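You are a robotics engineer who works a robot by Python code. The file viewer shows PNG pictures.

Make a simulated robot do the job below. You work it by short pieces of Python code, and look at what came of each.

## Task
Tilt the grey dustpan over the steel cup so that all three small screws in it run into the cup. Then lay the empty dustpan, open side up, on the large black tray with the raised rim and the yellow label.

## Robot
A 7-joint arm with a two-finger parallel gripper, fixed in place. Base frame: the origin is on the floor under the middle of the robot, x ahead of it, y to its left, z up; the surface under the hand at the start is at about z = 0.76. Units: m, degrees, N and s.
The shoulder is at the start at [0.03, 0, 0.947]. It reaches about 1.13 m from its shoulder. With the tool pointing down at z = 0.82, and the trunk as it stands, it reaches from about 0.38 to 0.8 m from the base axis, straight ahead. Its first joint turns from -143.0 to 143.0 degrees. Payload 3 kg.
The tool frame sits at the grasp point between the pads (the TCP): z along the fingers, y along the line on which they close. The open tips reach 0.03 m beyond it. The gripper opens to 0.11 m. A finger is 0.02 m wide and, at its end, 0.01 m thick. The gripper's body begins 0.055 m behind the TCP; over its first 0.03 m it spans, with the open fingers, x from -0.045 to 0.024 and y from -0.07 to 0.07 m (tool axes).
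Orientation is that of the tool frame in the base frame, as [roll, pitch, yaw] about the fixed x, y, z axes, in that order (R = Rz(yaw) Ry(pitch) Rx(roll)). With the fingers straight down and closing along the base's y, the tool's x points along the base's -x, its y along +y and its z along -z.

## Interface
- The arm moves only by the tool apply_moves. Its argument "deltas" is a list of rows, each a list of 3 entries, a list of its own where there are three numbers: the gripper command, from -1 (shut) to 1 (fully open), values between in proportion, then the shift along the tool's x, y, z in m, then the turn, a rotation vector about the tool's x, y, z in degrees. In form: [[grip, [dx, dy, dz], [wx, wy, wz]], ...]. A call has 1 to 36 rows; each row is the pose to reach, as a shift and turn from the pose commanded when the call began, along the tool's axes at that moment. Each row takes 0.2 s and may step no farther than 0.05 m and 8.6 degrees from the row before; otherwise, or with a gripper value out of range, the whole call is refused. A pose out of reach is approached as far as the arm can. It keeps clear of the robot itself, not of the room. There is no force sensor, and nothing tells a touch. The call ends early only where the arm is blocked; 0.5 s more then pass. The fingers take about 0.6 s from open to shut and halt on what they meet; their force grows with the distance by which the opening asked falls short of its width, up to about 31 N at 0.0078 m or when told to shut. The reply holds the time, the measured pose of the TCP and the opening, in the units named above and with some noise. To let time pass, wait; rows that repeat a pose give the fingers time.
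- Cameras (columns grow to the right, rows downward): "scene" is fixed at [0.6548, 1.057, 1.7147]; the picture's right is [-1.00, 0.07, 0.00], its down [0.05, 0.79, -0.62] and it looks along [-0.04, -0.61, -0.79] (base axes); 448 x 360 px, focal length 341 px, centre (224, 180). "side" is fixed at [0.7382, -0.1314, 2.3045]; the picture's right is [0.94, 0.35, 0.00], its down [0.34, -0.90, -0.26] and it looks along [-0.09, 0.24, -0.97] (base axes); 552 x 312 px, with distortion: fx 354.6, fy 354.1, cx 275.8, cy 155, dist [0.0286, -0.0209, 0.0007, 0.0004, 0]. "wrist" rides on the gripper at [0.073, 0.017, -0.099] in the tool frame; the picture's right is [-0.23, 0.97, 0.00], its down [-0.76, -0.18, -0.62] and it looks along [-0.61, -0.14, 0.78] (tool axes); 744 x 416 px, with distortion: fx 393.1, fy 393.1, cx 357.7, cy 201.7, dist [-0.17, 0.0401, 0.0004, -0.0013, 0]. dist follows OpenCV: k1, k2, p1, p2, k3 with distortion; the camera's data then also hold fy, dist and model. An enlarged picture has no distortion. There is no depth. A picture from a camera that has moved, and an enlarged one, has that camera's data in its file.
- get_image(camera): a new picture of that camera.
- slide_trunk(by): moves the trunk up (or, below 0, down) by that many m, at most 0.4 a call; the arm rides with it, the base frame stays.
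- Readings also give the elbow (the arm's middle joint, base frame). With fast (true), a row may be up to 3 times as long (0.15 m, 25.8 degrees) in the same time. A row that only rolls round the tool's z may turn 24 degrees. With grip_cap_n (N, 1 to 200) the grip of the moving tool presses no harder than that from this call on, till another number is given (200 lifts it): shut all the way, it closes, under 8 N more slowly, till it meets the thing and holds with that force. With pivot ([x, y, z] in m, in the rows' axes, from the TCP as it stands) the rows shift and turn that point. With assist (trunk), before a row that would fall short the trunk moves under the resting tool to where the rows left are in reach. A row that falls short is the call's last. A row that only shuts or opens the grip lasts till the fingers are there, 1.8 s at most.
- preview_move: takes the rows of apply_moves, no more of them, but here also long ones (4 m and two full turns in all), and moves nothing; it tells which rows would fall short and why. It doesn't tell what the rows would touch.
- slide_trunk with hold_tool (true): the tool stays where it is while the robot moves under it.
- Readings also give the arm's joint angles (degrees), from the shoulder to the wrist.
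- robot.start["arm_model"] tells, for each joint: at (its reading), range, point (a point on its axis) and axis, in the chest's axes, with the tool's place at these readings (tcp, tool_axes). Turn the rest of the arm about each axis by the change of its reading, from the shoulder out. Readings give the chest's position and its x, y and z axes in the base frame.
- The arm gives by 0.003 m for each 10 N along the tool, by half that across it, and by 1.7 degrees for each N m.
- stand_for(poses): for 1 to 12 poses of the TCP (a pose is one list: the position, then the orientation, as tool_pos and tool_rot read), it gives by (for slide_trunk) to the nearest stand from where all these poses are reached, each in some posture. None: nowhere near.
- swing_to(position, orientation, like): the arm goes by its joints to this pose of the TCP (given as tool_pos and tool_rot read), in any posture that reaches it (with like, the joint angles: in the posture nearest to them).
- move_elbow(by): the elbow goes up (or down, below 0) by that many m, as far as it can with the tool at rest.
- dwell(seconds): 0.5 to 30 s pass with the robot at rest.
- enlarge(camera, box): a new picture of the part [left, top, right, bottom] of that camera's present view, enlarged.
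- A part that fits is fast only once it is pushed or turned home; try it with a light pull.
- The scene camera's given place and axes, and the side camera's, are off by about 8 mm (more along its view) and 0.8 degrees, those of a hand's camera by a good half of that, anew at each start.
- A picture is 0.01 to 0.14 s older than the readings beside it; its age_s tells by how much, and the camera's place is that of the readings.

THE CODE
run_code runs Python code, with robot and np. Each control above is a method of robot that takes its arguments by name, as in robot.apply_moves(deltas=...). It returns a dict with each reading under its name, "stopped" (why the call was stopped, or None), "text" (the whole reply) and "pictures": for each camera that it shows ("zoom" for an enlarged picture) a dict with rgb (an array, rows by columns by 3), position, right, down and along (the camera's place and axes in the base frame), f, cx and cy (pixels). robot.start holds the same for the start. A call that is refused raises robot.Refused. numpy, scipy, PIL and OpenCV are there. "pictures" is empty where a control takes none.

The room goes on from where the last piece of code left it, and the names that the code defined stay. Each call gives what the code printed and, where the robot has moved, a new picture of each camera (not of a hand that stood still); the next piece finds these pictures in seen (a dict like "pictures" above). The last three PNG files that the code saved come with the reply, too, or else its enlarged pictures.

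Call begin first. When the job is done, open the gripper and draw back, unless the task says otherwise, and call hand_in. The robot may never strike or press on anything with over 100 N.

Request:
begin()

```text
The code runs in /workdir/runs/start0.
time_s: 0.0
tool_pos: [0.4987, 0.1632, 1.1309]
tool_rot: [-179.9, 0.0, 180.0]
width: 0.1103
joint angles: [-14.4, 6.5, -4.3, 21.2, 8.4, 25.2, 15.2]
elbow: [0.2899, 0.1057, 1.47]
trunk travel left (down, up): [-0.325, 0.165]
chest position: [-0.0006, -0.0009, 1.0302]
chest axes: [[1.0, -0.0002, -0.0005], [0.0002, 1.0, 0.0], [0.0005, 0.0, 1.0]]
at 0 s; pictures: scene, wrist, side
```

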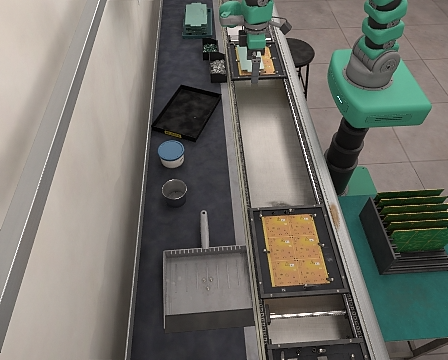

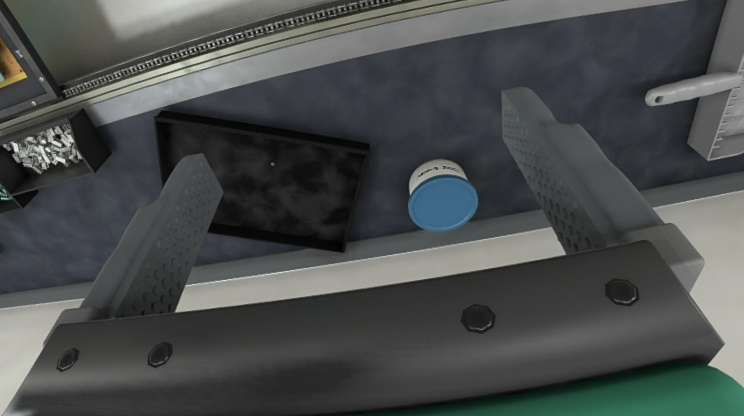

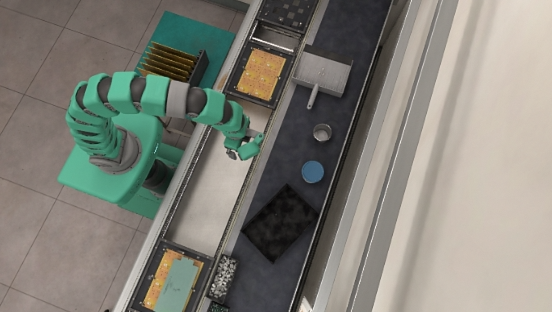

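```python
print(robot.start.keys())
print(robot.start['text'])
print(robot.start['arm_model'])
for k,p in robot.start['pictures'].items():
    print(k,{a:(b if a!='rgb' else b.shape) for a,b in p.items()})
r=robot.enlarge(camera='scene',box=[150,200,270,340])
z1=r['pictures']['zoom']
print({a:(b if a!='rgb' else b.shape) for a,b in z1.items()})
r=robot.enlarge(camera='scene',box=[130,70,250,220])
z2=r['pictures']['zoom']
r=robot.enlarge(camera='side',box=[275,35,375,150])
z3=r['pictures']['zoom']
```

```text
dict_keys(['stopped', 'text', 'time_s', 'tool_pos', 'tool_rot', 'width', 'joint angles', 'elbow', 'trunk travel left (down, up)', 'chest position', 'chest axes', 'pictures', 'arm_model'])
time_s: 0.0
tool_pos: [0.4987, 0.1632, 1.1309]
tool_rot: [-179.9, 0.0, 180.0]
width: 0.1103
joint angles: [-14.4, 6.5, -4.3, 21.2, 8.4, 25.2, 15.2]
elbow: [0.2899, 0.1057, 1.47]
trunk travel left (down, up): [-0.325, 0.165]
chest position: [-0.0006, -0.0009, 1.0302]
chest axes: [[1.0, -0.0002, -0.0005], [0.0002, 1.0, 0.0], [0.0005, 0.0, 1.0]]
{'at': [-14.39, 6.48, -4.3, 21.22, 8.37, 25.2, 15.19], 'range': [[-141.0, 141.0], [-24.0, 37.0], [-36.0, 36.0], [-17.0, 37.0], [-164.0, 164.0], [-39.0, 39.0], [-172.0, 172.0]], 'point': [[0.0295, 0.0, -0.0835], [0.0529, 0.006, 0.1432], [0.0979, 0.0231, 0.2787], [0.288, 0.1065, 0.4415], [0.3553, 0.1248, 0.4236], [0.4975, 0.1633, 0.297], [0.4975, 0.1633, 0.237]], 'axis': [[0.0005, 0.0, -1.0], [-0.7455, 2.9059, -0.0003], [1.8271, 0.4687, -0.6648], [-1.1754, 3.7815, -0.5645], [0.935, 0.2536, -0.248], [-0.7854, 2.8954, -0.0002], [0.0005, 0.0001, -1.0]], 'slides': [False, False, False, False, False, False, False], 'tcp': [0.4976, 0.1633, 0.102], 'tool_axes': [[-1.0, 0.0002, -0.0005], [0.0002, 1.0, 0.0001], [0.0005, 0.0001, -1.0]]}
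scene {'position': array([0.6548, 1.057 , 1.7147]), 'right': array([-0.9978,  0.0662,  0.    ]), 'down': array([ 0.0522,  0.7866, -0.6153]), 'along': array([-0.0407, -0.614 , -0.7883]), 'f': 341.4, 'cx': 224.0, 'cy': 180.0, 'age_s': 0.055, 'rgb': (360, 448, 3)}
wrist {'position': array([0.4256, 0.1803, 1.228 ]), 'right': array([2.260e-01, 9.742e-01, 2.000e-04]), 'down': array([ 0.7611, -0.1767,  0.6241]), 'along': array([ 0.608 , -0.1409, -0.7814]), 'f': 393.1, 'cx': 357.7, 'cy': 201.7, 'fy': 393.1, 'dist': array([-0.17  ,  0.0401,  0.0004, -0.0013,  0.    ]), 'model': 'radial', 'age_s': 0.032, 'rgb': (416, 744, 3)}
side {'position': array([ 0.7382, -0.1314,  2.3045]), 'right': array([0.9367, 0.3501, 0.    ]), 'down': array([ 0.3382, -0.9049, -0.2585]), 'along': array([-0.0905,  0.2421, -0.966 ]), 'f': 354.6, 'cx': 275.8, 'cy': 155.0, 'fy': 354.1, 'dist': array([ 0.0286, -0.0209,  0.0007,  0.0004,  0.    ]), 'model': 'radial', 'age_s': 0.095, 'rgb': (312, 552, 3)}
{'position': array([0.6548, 1.057 , 1.7147]), 'right': array([-0.9978,  0.0662,  0.    ]), 'down': array([ 0.0522,  0.7866, -0.6153]), 'along': array([-0.0407, -0.614 , -0.7883]), 'f': 877.8, 'cx': 260.0, 'cy': -51.4, 'age_s': 0.055, 'rgb': (360, 448, 3)}
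at 0 s; pictures: 002_zoom.png, 003_zoom.png, 004_zoom.png
```

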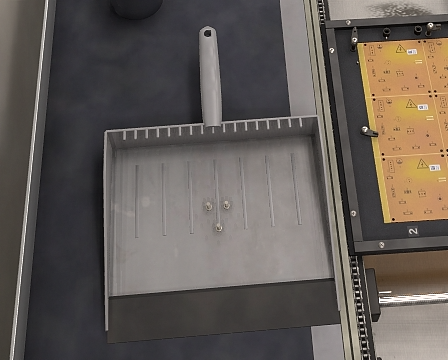

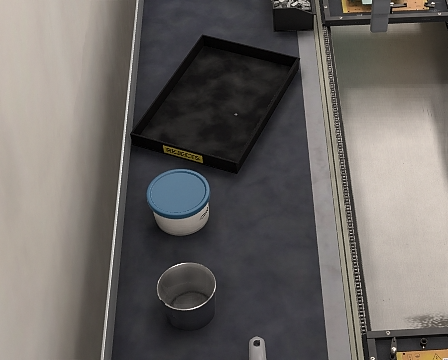

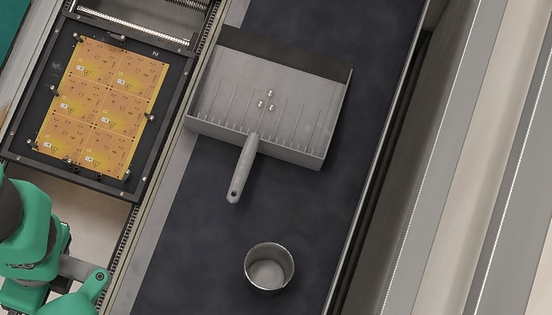

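```python
import cv2, numpy as np
from PIL import Image
from scipy.spatial.transform import Rotation as Rot
np.set_printoptions(precision=4,suppress=True)
def ray(p,u,v):
    if 'dist' in p and p.get('dist') is not None:
        K=np.array([[p['f'],0,p['cx']],[0,p.get('fy',p['f']),p['cy']],[0,0,1]])
        x,y=cv2.undistortPointsIter(np.array([[[u,v]]],float),K,np.array(p['dist'],float),None,None,(3,100,1e-9))[0,0]
    else:
        x=(u-p['cx'])/p['f'];y=(v-p['cy'])/p.get('fy',p['f'])
    d=p['along']+x*p['right']+y*p['down']
    return np.array(p['position']),d/np.linalg.norm(d)
def onz(p,u,v,z):
    o,d=ray(p,u,v);return o+d*(z-o[2])/d[2]
def tri(*obs):
    A=np.zeros((3,3));b=np.zeros(3);R=[]
    for p,u,v in obs:
        o,d=ray(p,u,v);M=np.eye(3)-np.outer(d,d);A+=M;b+=M@o;R.append((o,M))
    X=np.linalg.solve(A,b)
    return X,[round(float(np.linalg.norm(M@(X-o))),4) for o,M in R]
def proj(p,X):
    X=np.atleast_2d(X)-p['position']
    c=np.stack([X@p['right'],X@p['down'],X@p['along']],1)
    K=np.array([[p['f'],0,p['cx']],[0,p.get('fy',p['f']),p['cy']],[0,0,1]])
    d=np.array(p['dist'],float) if p.get('dist') is not None else np.zeros(5)
    return cv2.projectPoints(c,np.zeros(3),np.zeros(3),K,d)[0][:,0]
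def save(p,name,s=2):
    im=Image.fromarray(p['rgb'] if isinstance(p,dict) else p)
    im.resize((int(im.width*s),int(im.height*s)),Image.LANCZOS).save(name)
def zoom(cam,box):
    return robot.enlarge(camera=cam,box=box)['pictures']['zoom']
print('handle hole',tri((z1,207,33),(z3,233,194)))
print('handle root',tri((z1,212,125),(z3,254,135)))
print('back corner near robot',tri((z1,318,116),(z3,185,115)))
print('back corner far',tri((z1,104,130),(z3,324,158)))
print('lip near',tri((z1,340,323),(z3,222,25)))
print('lip far',tri((z1,108,343),(z3,353,65)))
print('screw',tri((z1,219,228),(z3,270,93)))
print('cup rim',tri((z2,187,287),(z3,269,266)))
a=zoom('scene',[185,255,235,305]);save(a,'a.png')
b=zoom('scene',[150,170,220,250]);save(b,'b.png')
c=zoom('side',[230,170,335,270]);save(c,'c.png')
```

```text
handle hole (array([0.6707, 0.498 , 0.8426]), [0.0094, 0.0094])
handle root (array([0.6687, 0.6128, 0.8349]), [0.0096, 0.0096])
back corner near robot (array([0.5499, 0.6078, 0.8314]), [0.0105, 0.0105])
back corner far (array([0.788 , 0.6129, 0.8383]), [0.0079, 0.0079])
lip near (array([0.547 , 0.8162, 0.7888]), [0.0114, 0.0114])
lip far (array([0.7822, 0.8208, 0.7933]), [0.0071, 0.0071])
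screw (array([0.6666, 0.7151, 0.7993]), [0.0091, 0.0091])
cup rim (array([0.762 , 0.4032, 0.8398]), [0.007, 0.007])
at 0 s; pictures: a.png, b.png, c.png
```

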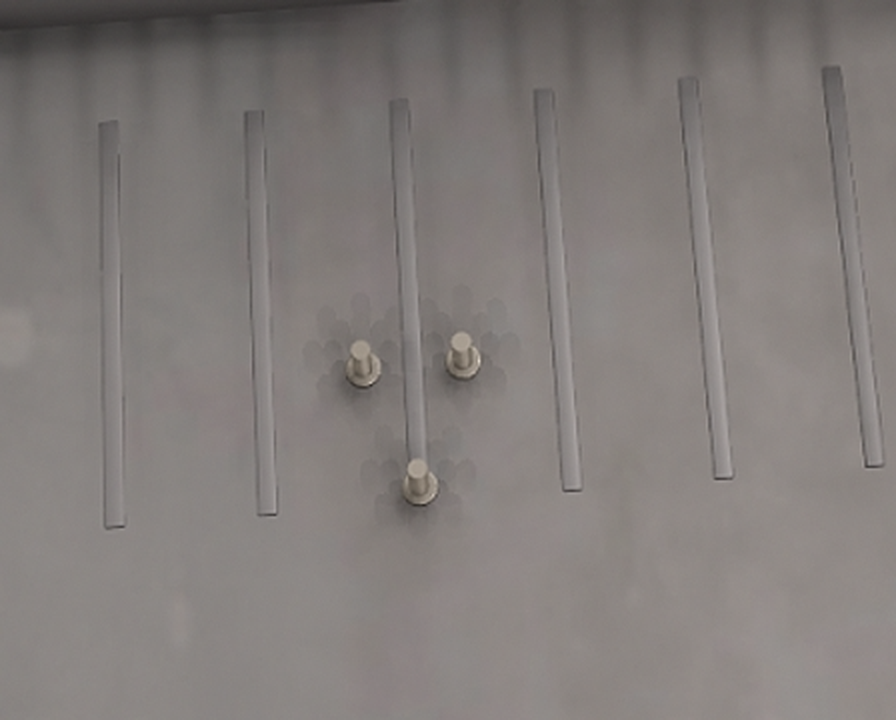

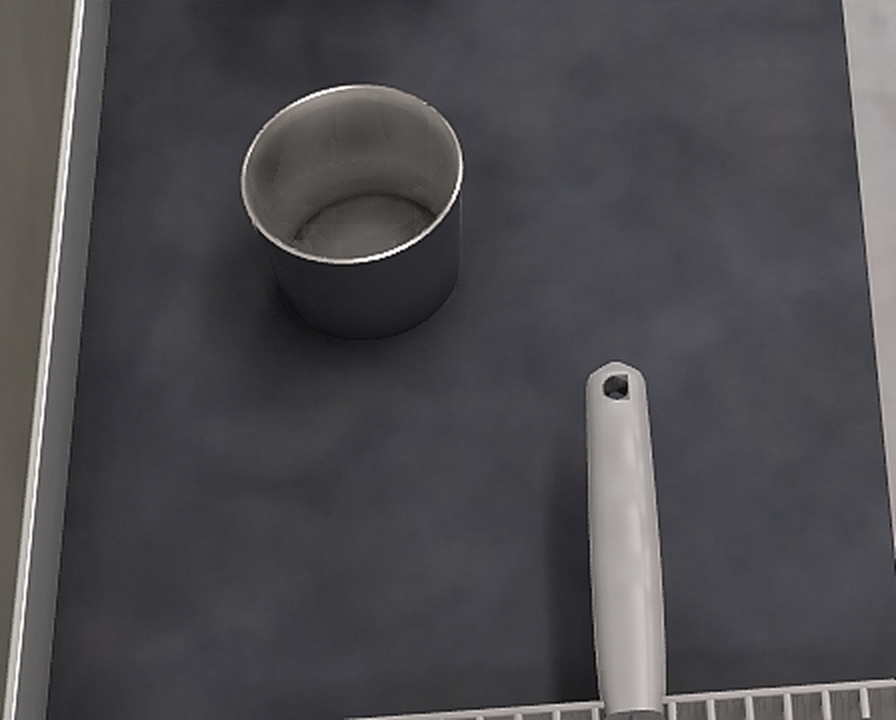

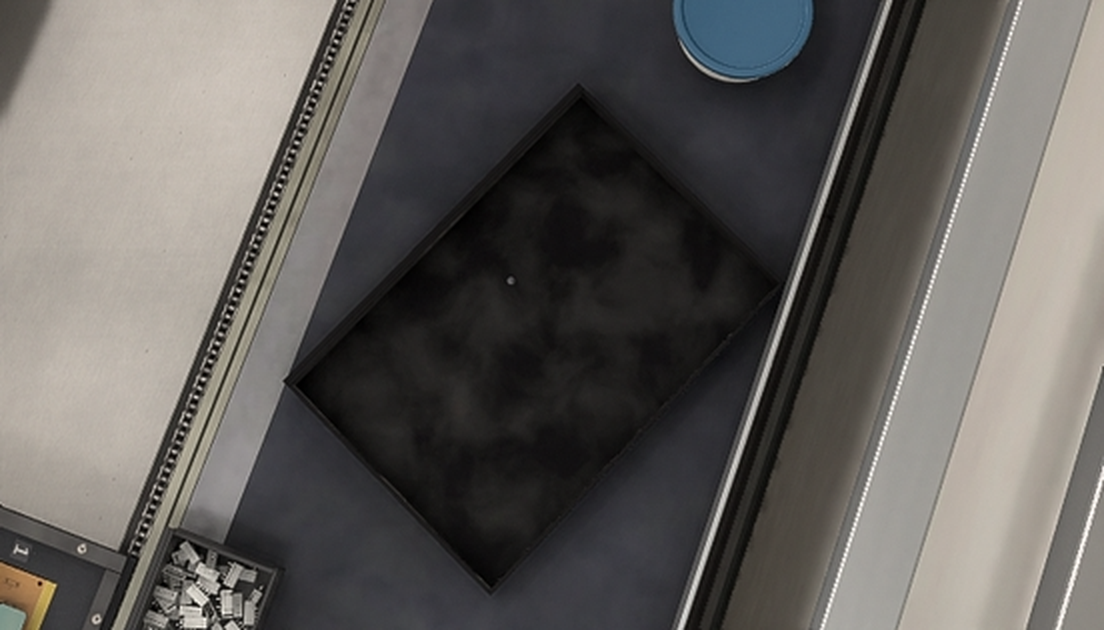

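```python
T=[tri((z2,238,165),(c,579/2,86/2)),tri((z2,132,134),(c,780/2,286/2)),tri((z2,203,35),(c,492/2,596/2)),tri((z2,300,58),(c,285/2,381/2))]
for t in T: print(t)
for i in range(4): print(np.linalg.norm(T[i][0]-T[(i+1)%4][0]))
print('speck',tri((z2,236,114),(c,510/2,280/2)))
w=robot.start['pictures']['wrist']
print(tri((w,272,163),(c,255,140)),tri((w,272,163),(z2,236,114)))
print(tri((w,658,98),(z1,207,33)),tri((w,658,98),(z3,233,194)))
d=zoom('wrist',[250,140,295,185]);save(d,'a.png',1)
d=zoom('wrist',[600,0,744,200]);save(d,'b.png',1.5)
d=zoom('wrist',[130,90,500,270]);save(d,'c.png',1.5)
```

```text
(array([0.6931, 0.1427, 0.8018]), [0.0069, 0.0069])
(array([0.8633, 0.0631, 0.803 ]), [0.0058, 0.0058])
(array([ 0.7527, -0.1887,  0.8033]), [0.0051, 0.0051])
(array([ 0.5801, -0.1101,  0.8052]), [0.0073, 0.0073])
0.1879568874527534
0.27502549495931844
0.18969343032620767
0.27697417582276723
speck (array([0.6949, 0.0052, 0.7848]), [0.0075, 0.0075])
(array([0.6851, 0.0028, 0.7782]), [0.0033, 0.0033]) (array([ 0.6986, -0.0107,  0.7631]), [0.007, 0.007])
(array([0.6732, 0.4927, 0.8264]), [0.0081, 0.0081]) (array([0.6629, 0.4989, 0.8274]), [0.0052, 0.0052])
at 0 s; pictures: a.png, b.png, c.png
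```

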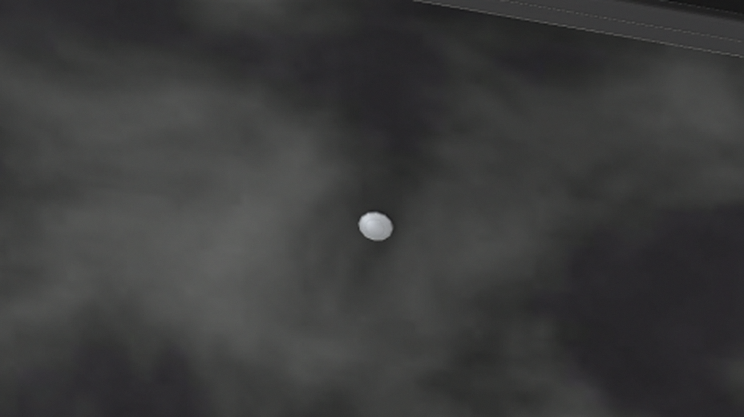

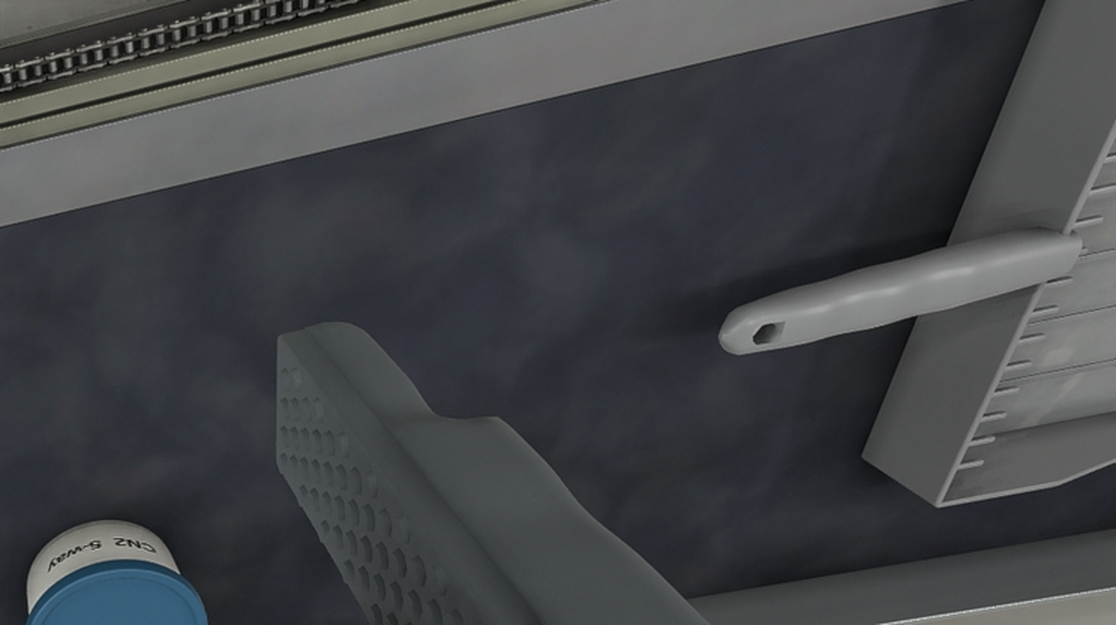

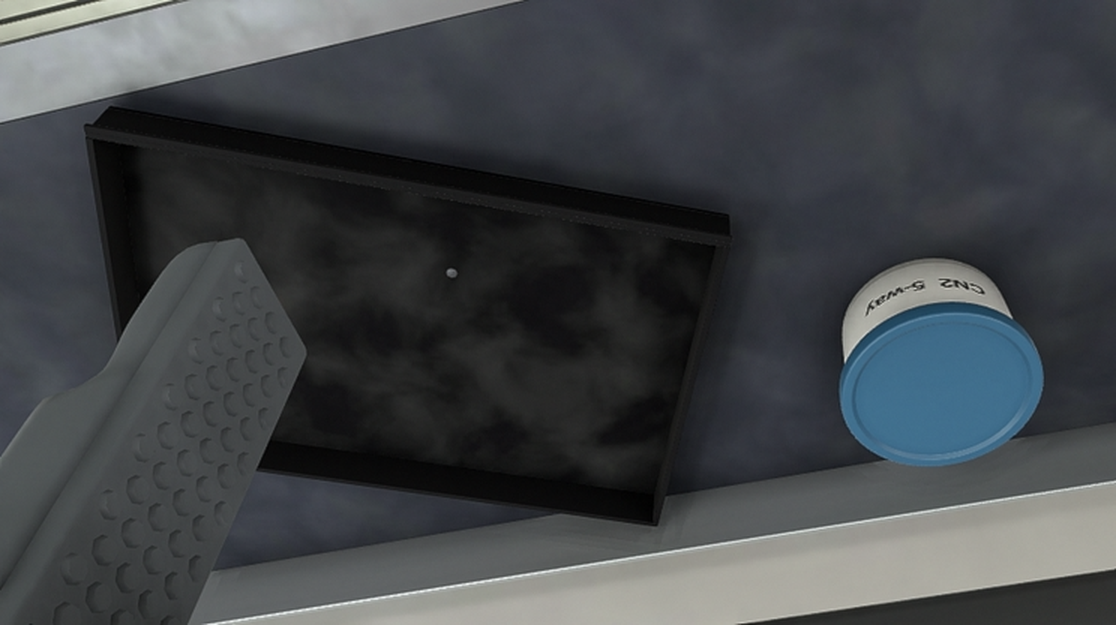

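```python
state={'r':robot.start}
def pose(r=None):
    r=r or state['r']
    return np.array(r['tool_pos'],float),Rot.from_euler('xyz',r['tool_rot'],degrees=True).as_matrix()
def eul(R): return Rot.from_matrix(R).as_euler('xyz',degrees=True)
def Rz(a): return Rot.from_euler('z',a,degrees=True).as_matrix()
def Rax(ax,a): return Rot.from_rotvec(np.radians(a)*np.array(ax,float)/np.linalg.norm(ax)).as_matrix()
R0=np.diag([-1.,1,-1])
def Rtool(head,tilt):
    # fingers lean towards heading 'head' by 'tilt'; camera behind
    return Rz(head)@Rax([0,1,0],-tilt)@R0
cmd={'p':pose()[0],'R':R0.copy(),'g':1.0}
def rel(p,R,g):
    return [float(g),(cmd['R'].T@(p-cmd['p'])).tolist(),np.degrees(Rot.from_matrix(cmd['R'].T@R).as_rotvec()).tolist()]
def prev(poses):
    return robot.preview_move(deltas=[rel(np.array(p),R,cmd['g']) for p,R in poses])['text']
def interp(p0,Ra,p1,Rb,ds,da,smooth=True):
    rv=Rot.from_matrix(Ra.T@Rb).as_rotvec()
    k=1.5 if smooth else 1
    n=max(1,int(np.ceil(k*max(np.linalg.norm(p1-p0)/ds,np.degrees(np.linalg.norm(rv))/da))))
    out=[]
    for i in range(1,n+1):
        s=i/n
        if smooth: s=s*s*(3-2*s)
        out.append((p0+(p1-p0)*s,Ra@Rot.from_rotvec(rv*s).as_matrix()))
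    return out
def run(path,g=None,**kw):
    if g is not None: cmd['g']=g
    for i in range(0,len(path),36):
        ch=path[i:i+36]
        r=robot.apply_moves(deltas=[rel(p,R,cmd['g']) for p,R in ch],**kw)
        state['r']=r
        p,R=pose()
        e=np.linalg.norm(p-ch[-1][0]);ea=np.degrees(Rot.from_matrix(R.T@ch[-1][1]).magnitude())
        if r['stopped'] or e>0.006 or ea>2:
            print('!!',r['text'],e,ea);cmd['p'],cmd['R']=p,R;return False
        cmd['p'],cmd['R']=ch[-1]
    print(r['time_s'],r['tool_pos'],r['tool_rot'],r['width'],r['joint angles'],'err',(p-cmd['p']),round(ea,2))
    return True
def move(p,R=None,g=None,ds=0.035,da=6,**kw):
    R=cmd['R'] if R is None else R
    return run(interp(cmd['p'],cmd['R'],np.array(p,float),R,ds,da),g,**kw)
d=zoom('scene',[210,0,300,95]);save(d,'a.png',2)
d=zoom('side',[205,110,285,175]);save(d,'b.png',2)
for tilt in (20,30,40):
    for y in (0.56,0.58):
        print(tilt,y,robot.stand_for(poses=[[0.668,y,0.825,*eul(Rtool(90,tilt))]])['text'])
print(prev([([0.6,0.45,1.05],Rtool(60,0))]))
```

```text
20 0.56 by: None
20 0.58 by: None
30 0.56 by: None
30 0.58 by: None
40 0.56 by: 0.0
40 0.58 by: 0.0
every row is in reach
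at 0 s; pictures: scene, wrist, side, a.png, b.png
```

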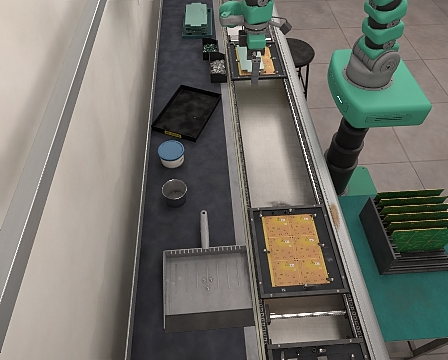

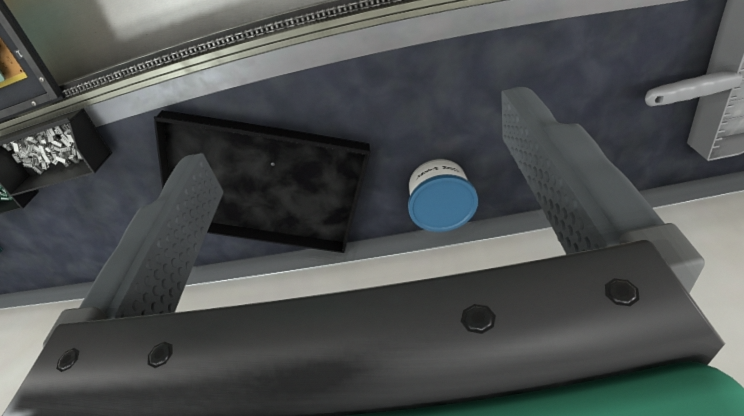

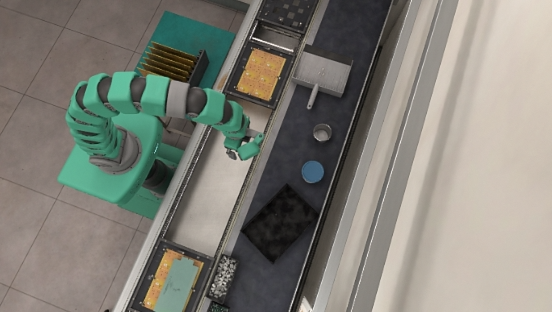

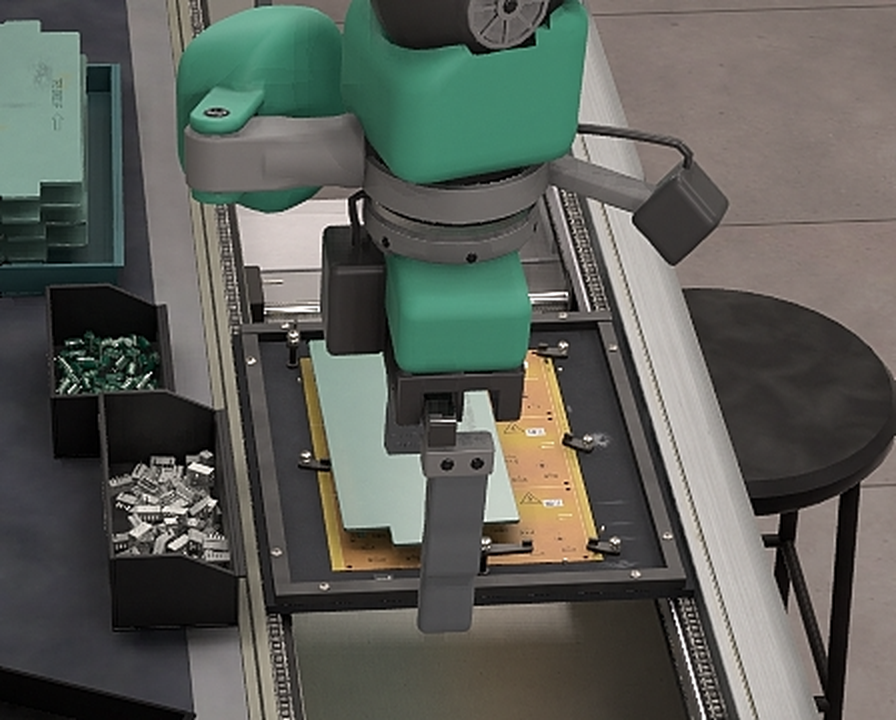

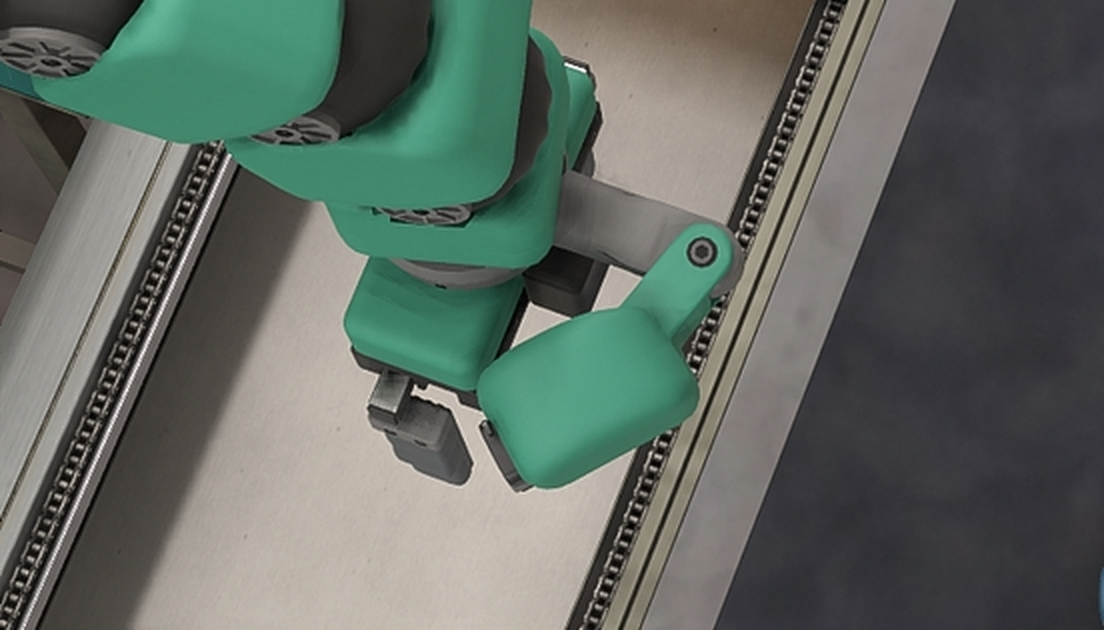

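```python
P=[([0.66,0.33,1.05],Rtool(70,0))]
print(prev(P))
views={}
def snap(name):
    views[name]=robot.get_image(camera='wrist')['pictures']['wrist'];return views[name]
if move(*P[0]):
    save(snap('v1'),'a.png',2)
```

```text
every row is in reach
4.8 [0.6583, 0.3291, 1.0509] [-180.0, 0.1, -110.2] 0.1103 [-21.7, 21.0, -3.9, 4.4, 3.6, 33.0, -40.8] err [-0.0017 -0.0009  0.0009] 0.22
at 5 s; pictures: scene, wrist, side, a.png
```

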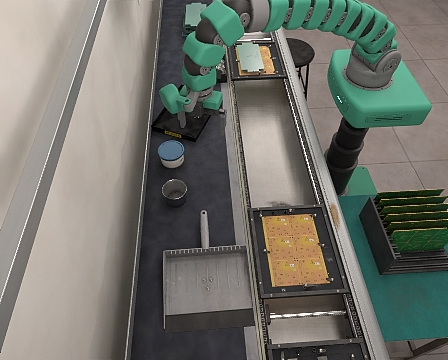

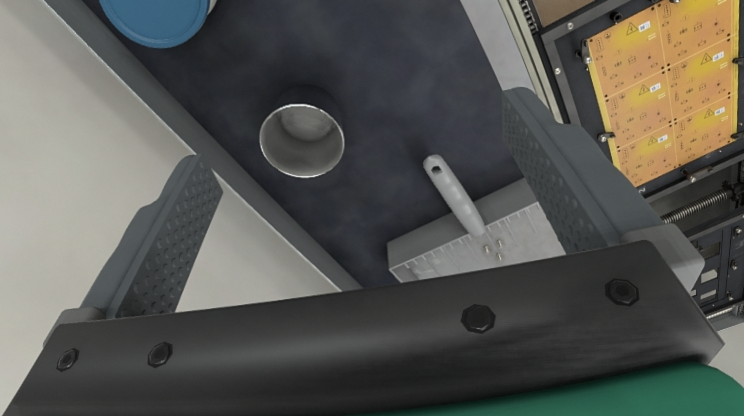

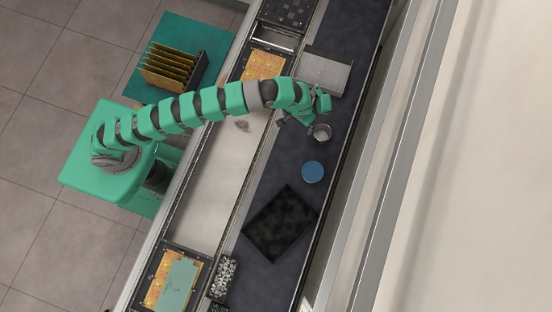

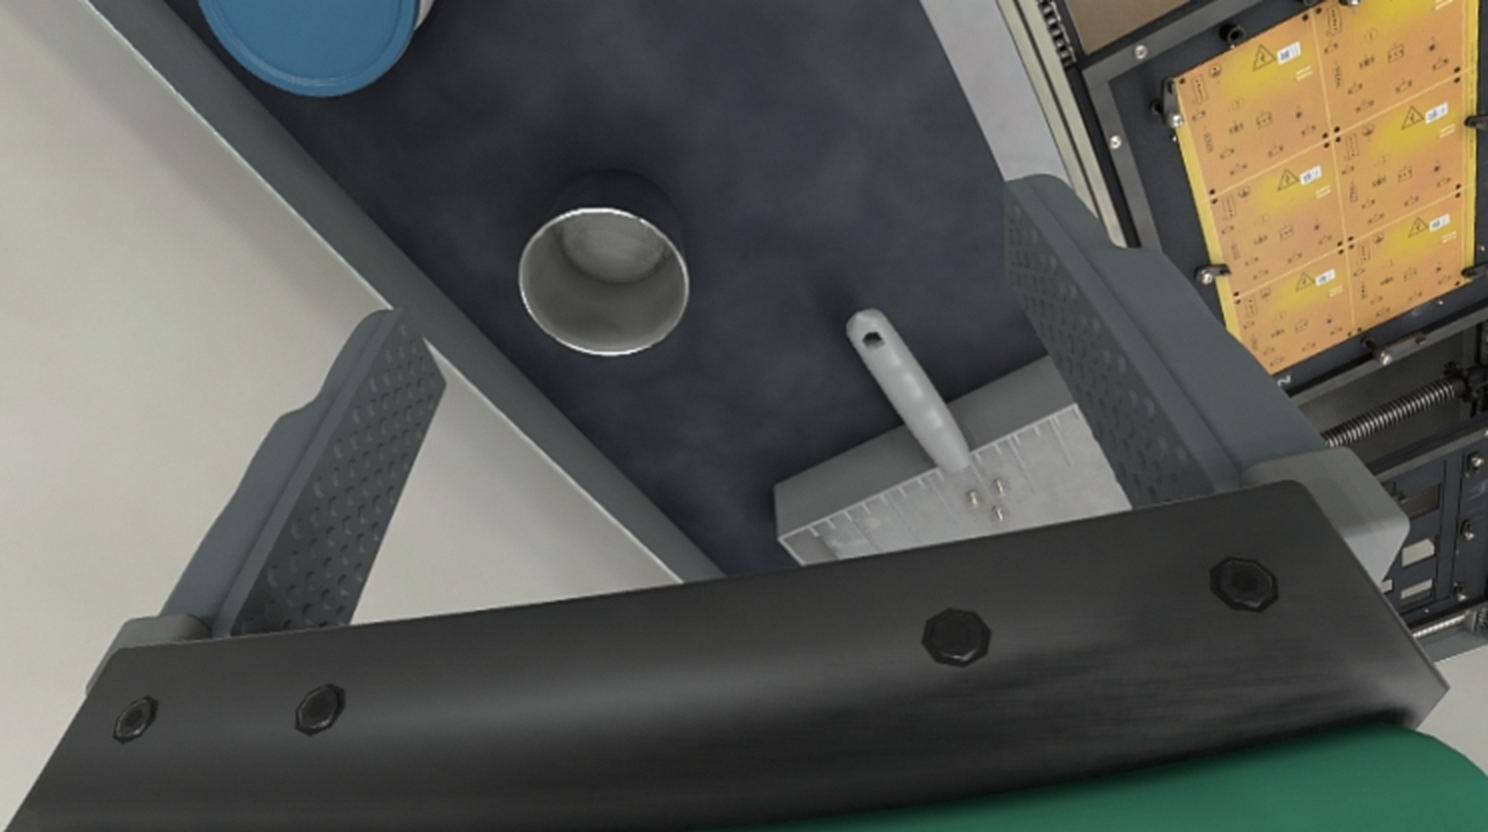

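```python
P=[([0.56,0.62,1.0],Rtool(30,10))]
print(prev(P))
if 'every row' in prev(P) and move(*P[0]):
    save(snap('v2'),'a.png',2)
```

```text
would fall short: row 1 (row 1: the arm can't take that pose from this posture; short by 0.056 m and 7.0 degrees; no clear posture reaches the last pose from here; it does with the tool turned by [13.0, 7.0, 3.0] degrees about the base axes; with assist the robot looks for a place from which the rows are in reach)
at 5 s; pictures: scene, wrist, side
```

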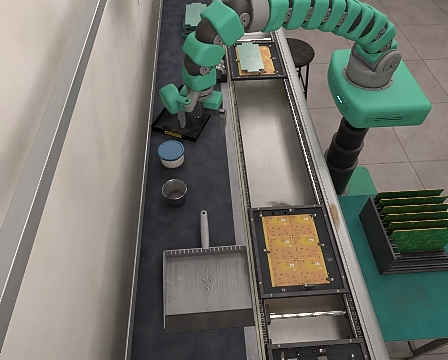

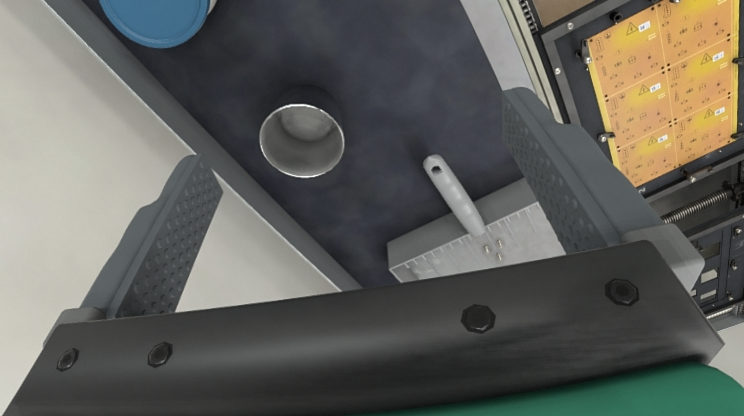

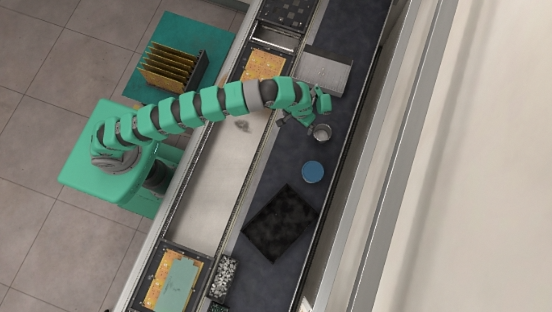

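```python
for P in [([0.55,0.60,1.0],Rtool(40,20)),([0.53,0.59,1.0],Rtool(40,18)),([0.52,0.57,1.0],Rtool(40,18))]:
    t=prev([P]);print(t)
    if 'every row' in t:
        if move(*P): save(snap('v2'),'a.png',2)
        break
```

```text
every row is in reach
8.5 [0.5493, 0.5996, 1.0004] [180.0, 20.2, -140.1] 0.1103 [-35.7, 21.8, -10.1, 6.6, 3.2, 22.5, 15.0] err [-0.0007 -0.0004  0.0004] 0.22
at 9 s; pictures: scene, wrist, side, a.png
```

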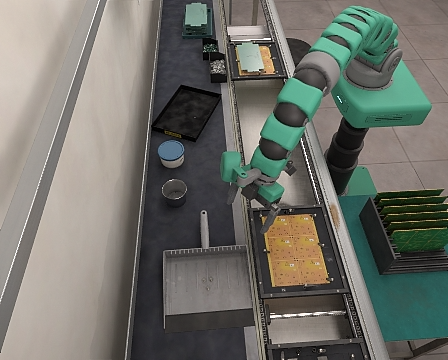

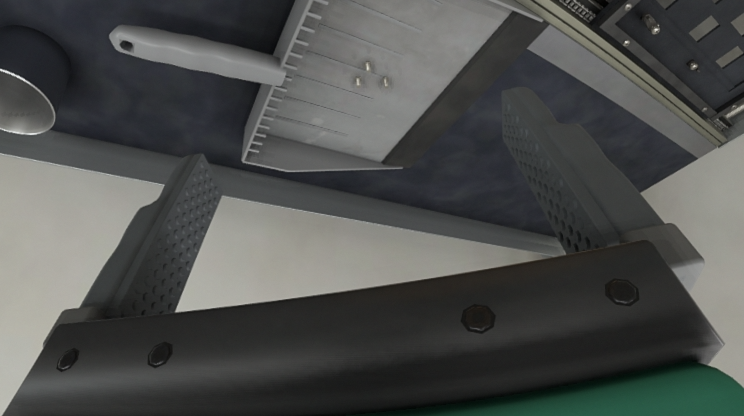

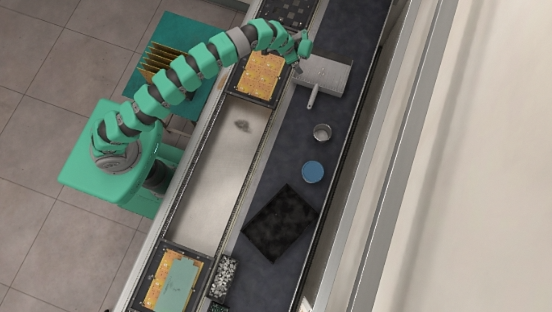

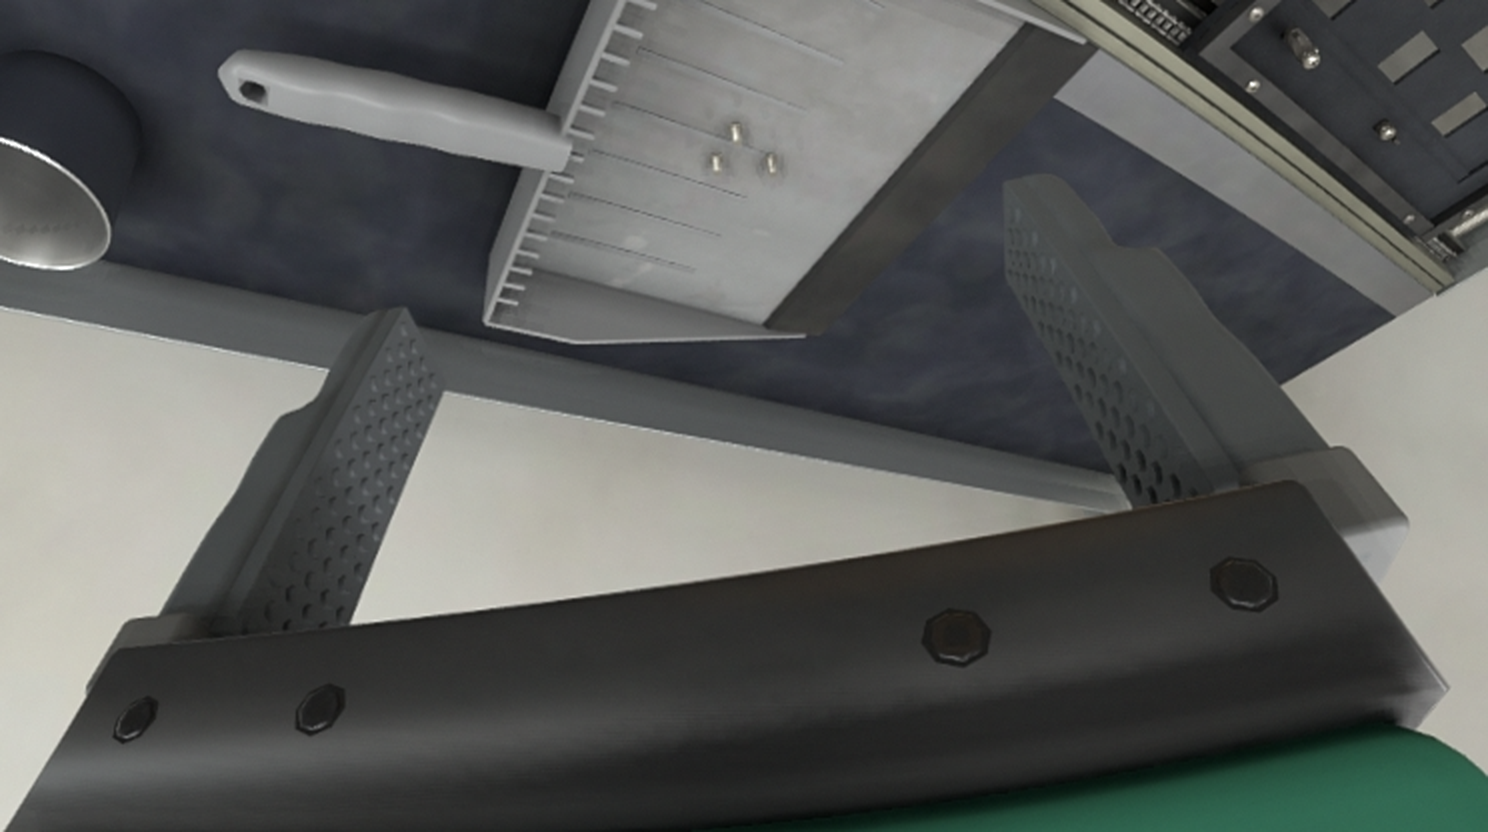

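```python
v1,v2=views['v1'],views['v2']
print('hole',tri((v1,873/2,337/2),(v2,254/2,92/2),(w,658,98)))
print('back far top corner',tri((v1,779/2,540/2),(v2,486/2,320/2),(w,708,159)))
print('screw front',tri((v1,998/2,514/2),(v2,770/2,164/2)))
e1=zoom('wrist',[340,130,430,185]);save(e1,'a.png',1.5)
e2=zoom('wrist',[335,50,415,100]);save(e2,'b.png',1.5)
e3=zoom('wrist',[100,0,320,120]);save(e3,'c.png',1.5)
```

```text
hole (array([0.6673, 0.4914, 0.8267]), [0.0032, 0.0012, 0.0037])
back far top corner (array([0.7872, 0.6069, 0.8137]), [0.004, 0.0028, 0.0043])
screw front (array([0.6681, 0.7117, 0.772 ]), [0.0017, 0.0017])
at 9 s; pictures: a.png, b.png, c.png
```

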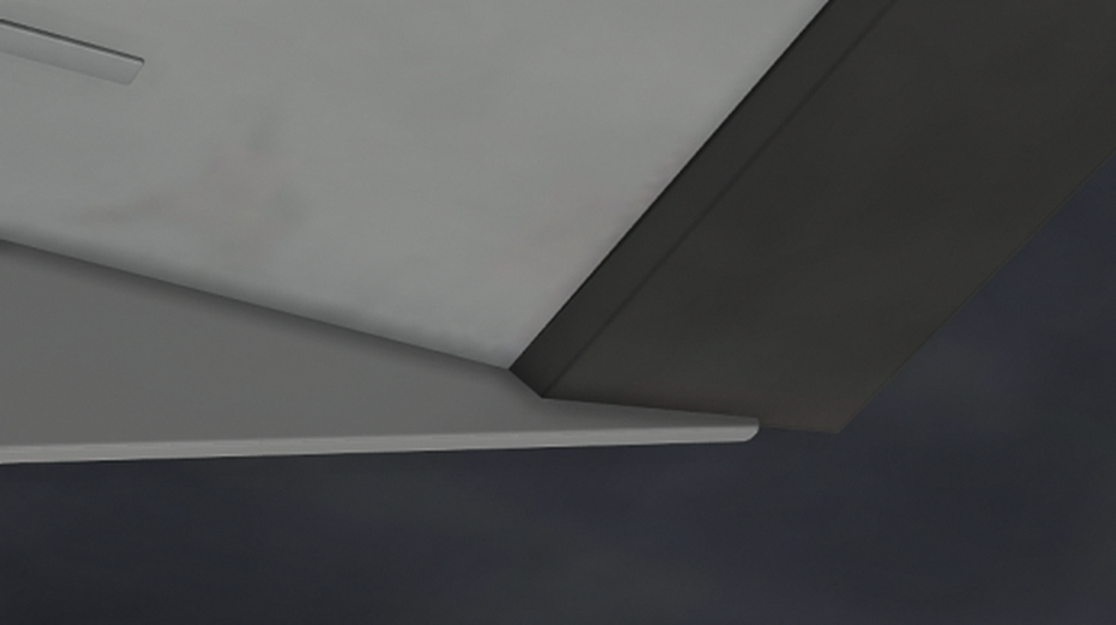

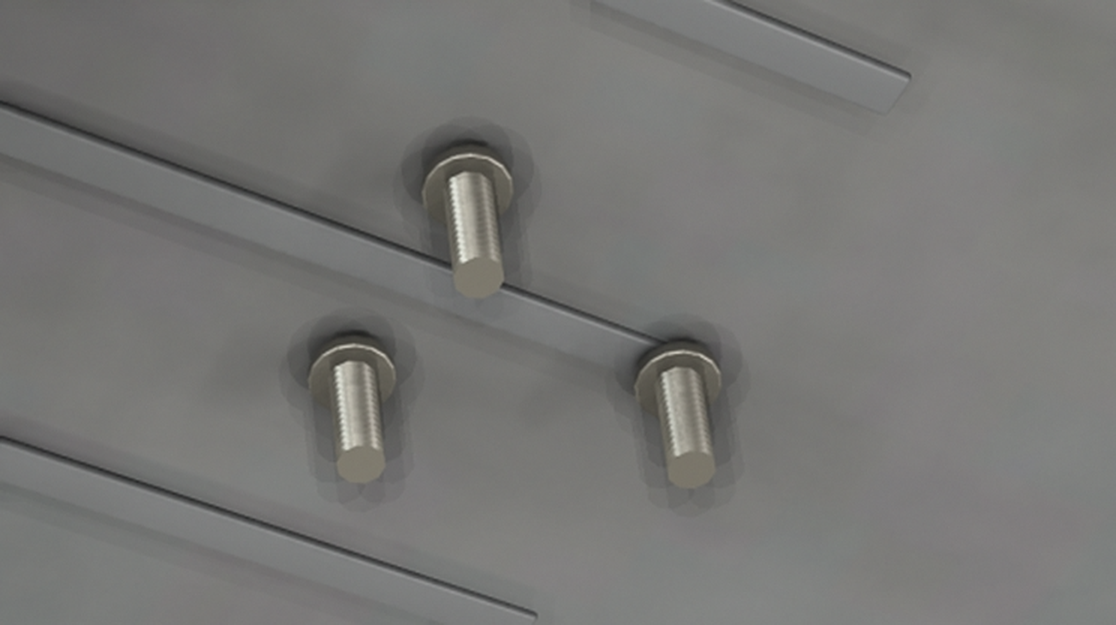

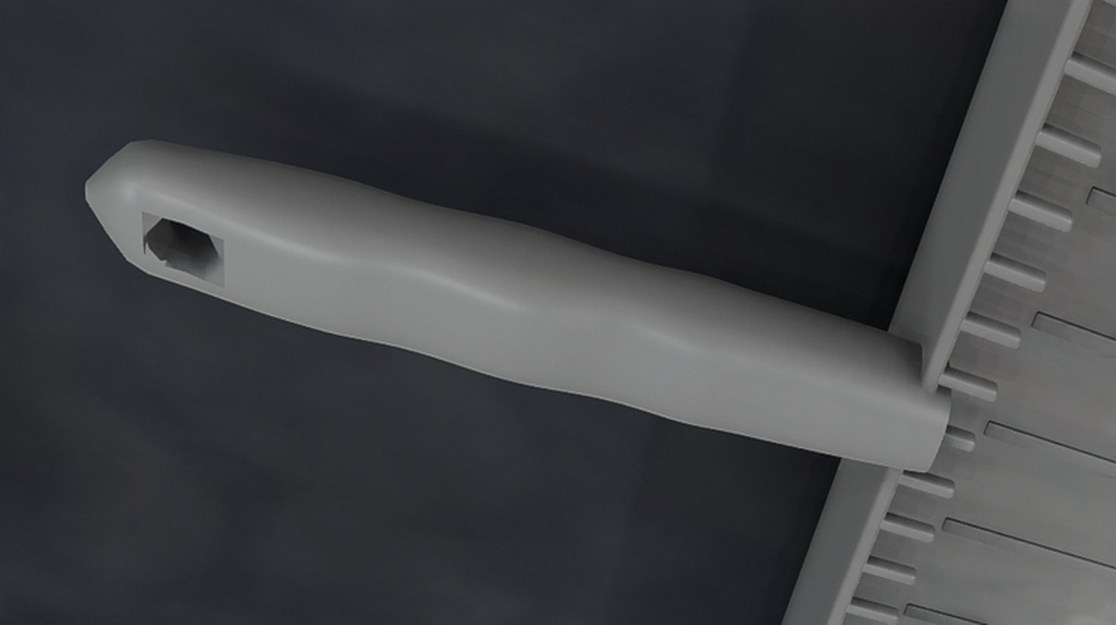

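```python
def onplane(p,u,v,n,c):
    o,d=ray(p,u,v);n=np.array(n,float);return o+d*(c-o@n)/(d@n)
for nm,(u,v) in dict(floor0=(0,240),foot=(510,369),crest=(543,398),wallend=(758,420),lip=(838,432),walltop=(0,447)).items():
    print(nm,onplane(e1,u/1.5,v/1.5,[1,0,0],0.784))
P=([0.655,0.50,0.98],Rtool(90,25))
t=prev([P]);print(t)
if 'every row' in t and move(*P): save(snap('v3'),'a.png',2)
```

```text
floor0 [0.784  0.7117 0.7695]
foot [0.784  0.7748 0.7686]
crest [0.784  0.7787 0.7716]
wallend [0.784  0.8086 0.7664]
lip [0.784  0.8201 0.765 ]
walltop [0.784  0.7102 0.7972]
every row is in reach
12.0 [0.6559, 0.5007, 0.9814] [179.9, 24.9, -90.1] 0.1103 [-22.3, 25.2, -6.1, 2.8, 23.8, 26.3, -57.2] err [0.0009 0.0007 0.0014] 0.15
at 12 s; pictures: scene, wrist, side, a.png
```

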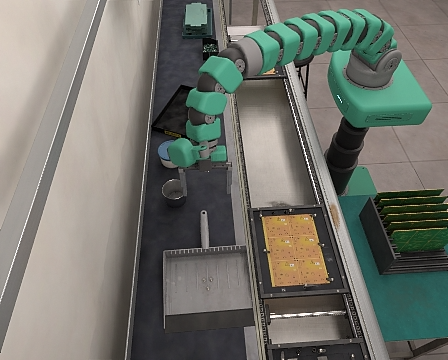

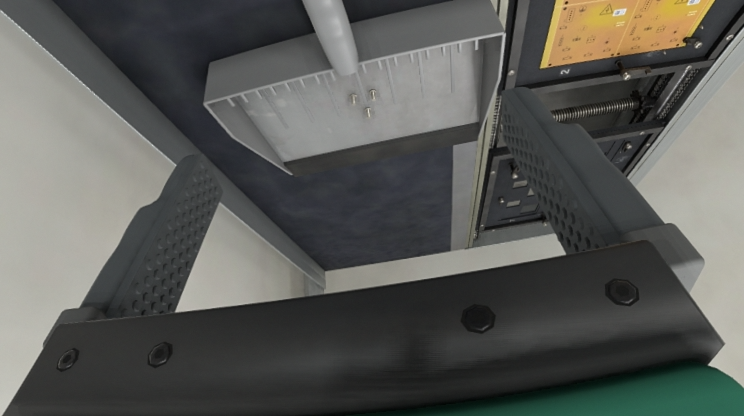

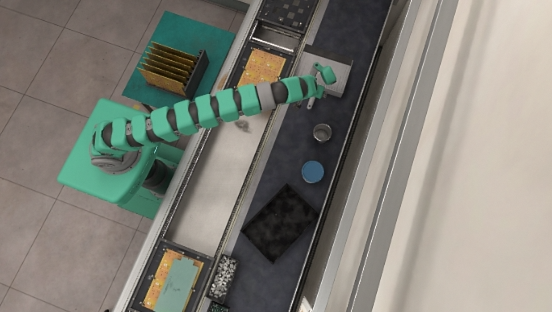

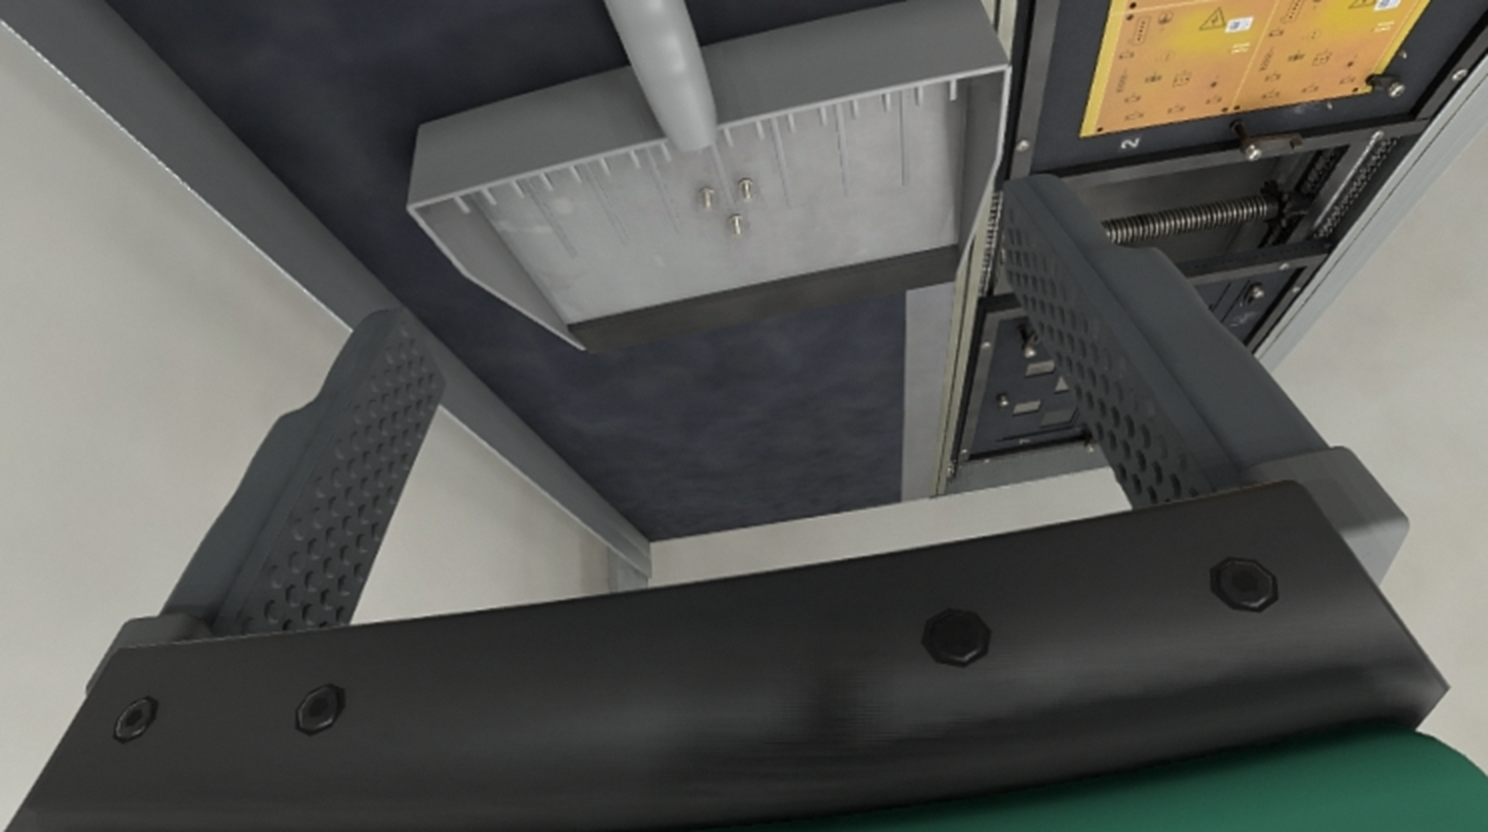

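```python
for nm,fn,P in [('v4','a.png',([0.66,0.40,0.97],Rtool(10,0))),('v5','b.png',([0.70,0.0,1.03],Rtool(0,-5))),('v6','c.png',([0.68,-0.06,1.06],Rtool(70,0)))]:
    t=prev([P]);print(t)
    if 'every row' in t and move(*P): save(snap(nm),fn,2)
```

```text
every row is in reach
16.6 [0.6585, 0.4004, 0.9708] [179.8, 0.0, -169.9] 0.1103 [-32.8, 25.2, 0.2, 1.7, 0.0, 32.5, 22.3] err [-0.0015  0.0004  0.0008] 0.22
every row is in reach
20.6 [0.7007, -0.001, 1.0311] [179.8, -4.9, -180.0] 0.1103 [-16.7, 19.5, 11.1, 6.9, -11.5, 32.2, -2.9] err [ 0.0007 -0.001   0.0011] 0.22
every row is in reach
25.3 [0.6778, -0.06, 1.0605] [179.8, 0.0, -109.9] 0.1103 [-7.5, 16.2, 8.9, 11.0, -11.7, 28.8, -75.4] err [-0.0022  0.      0.0005] 0.22
at 25 s; pictures: scene, wrist, side, a.png, b.png, c.png
```

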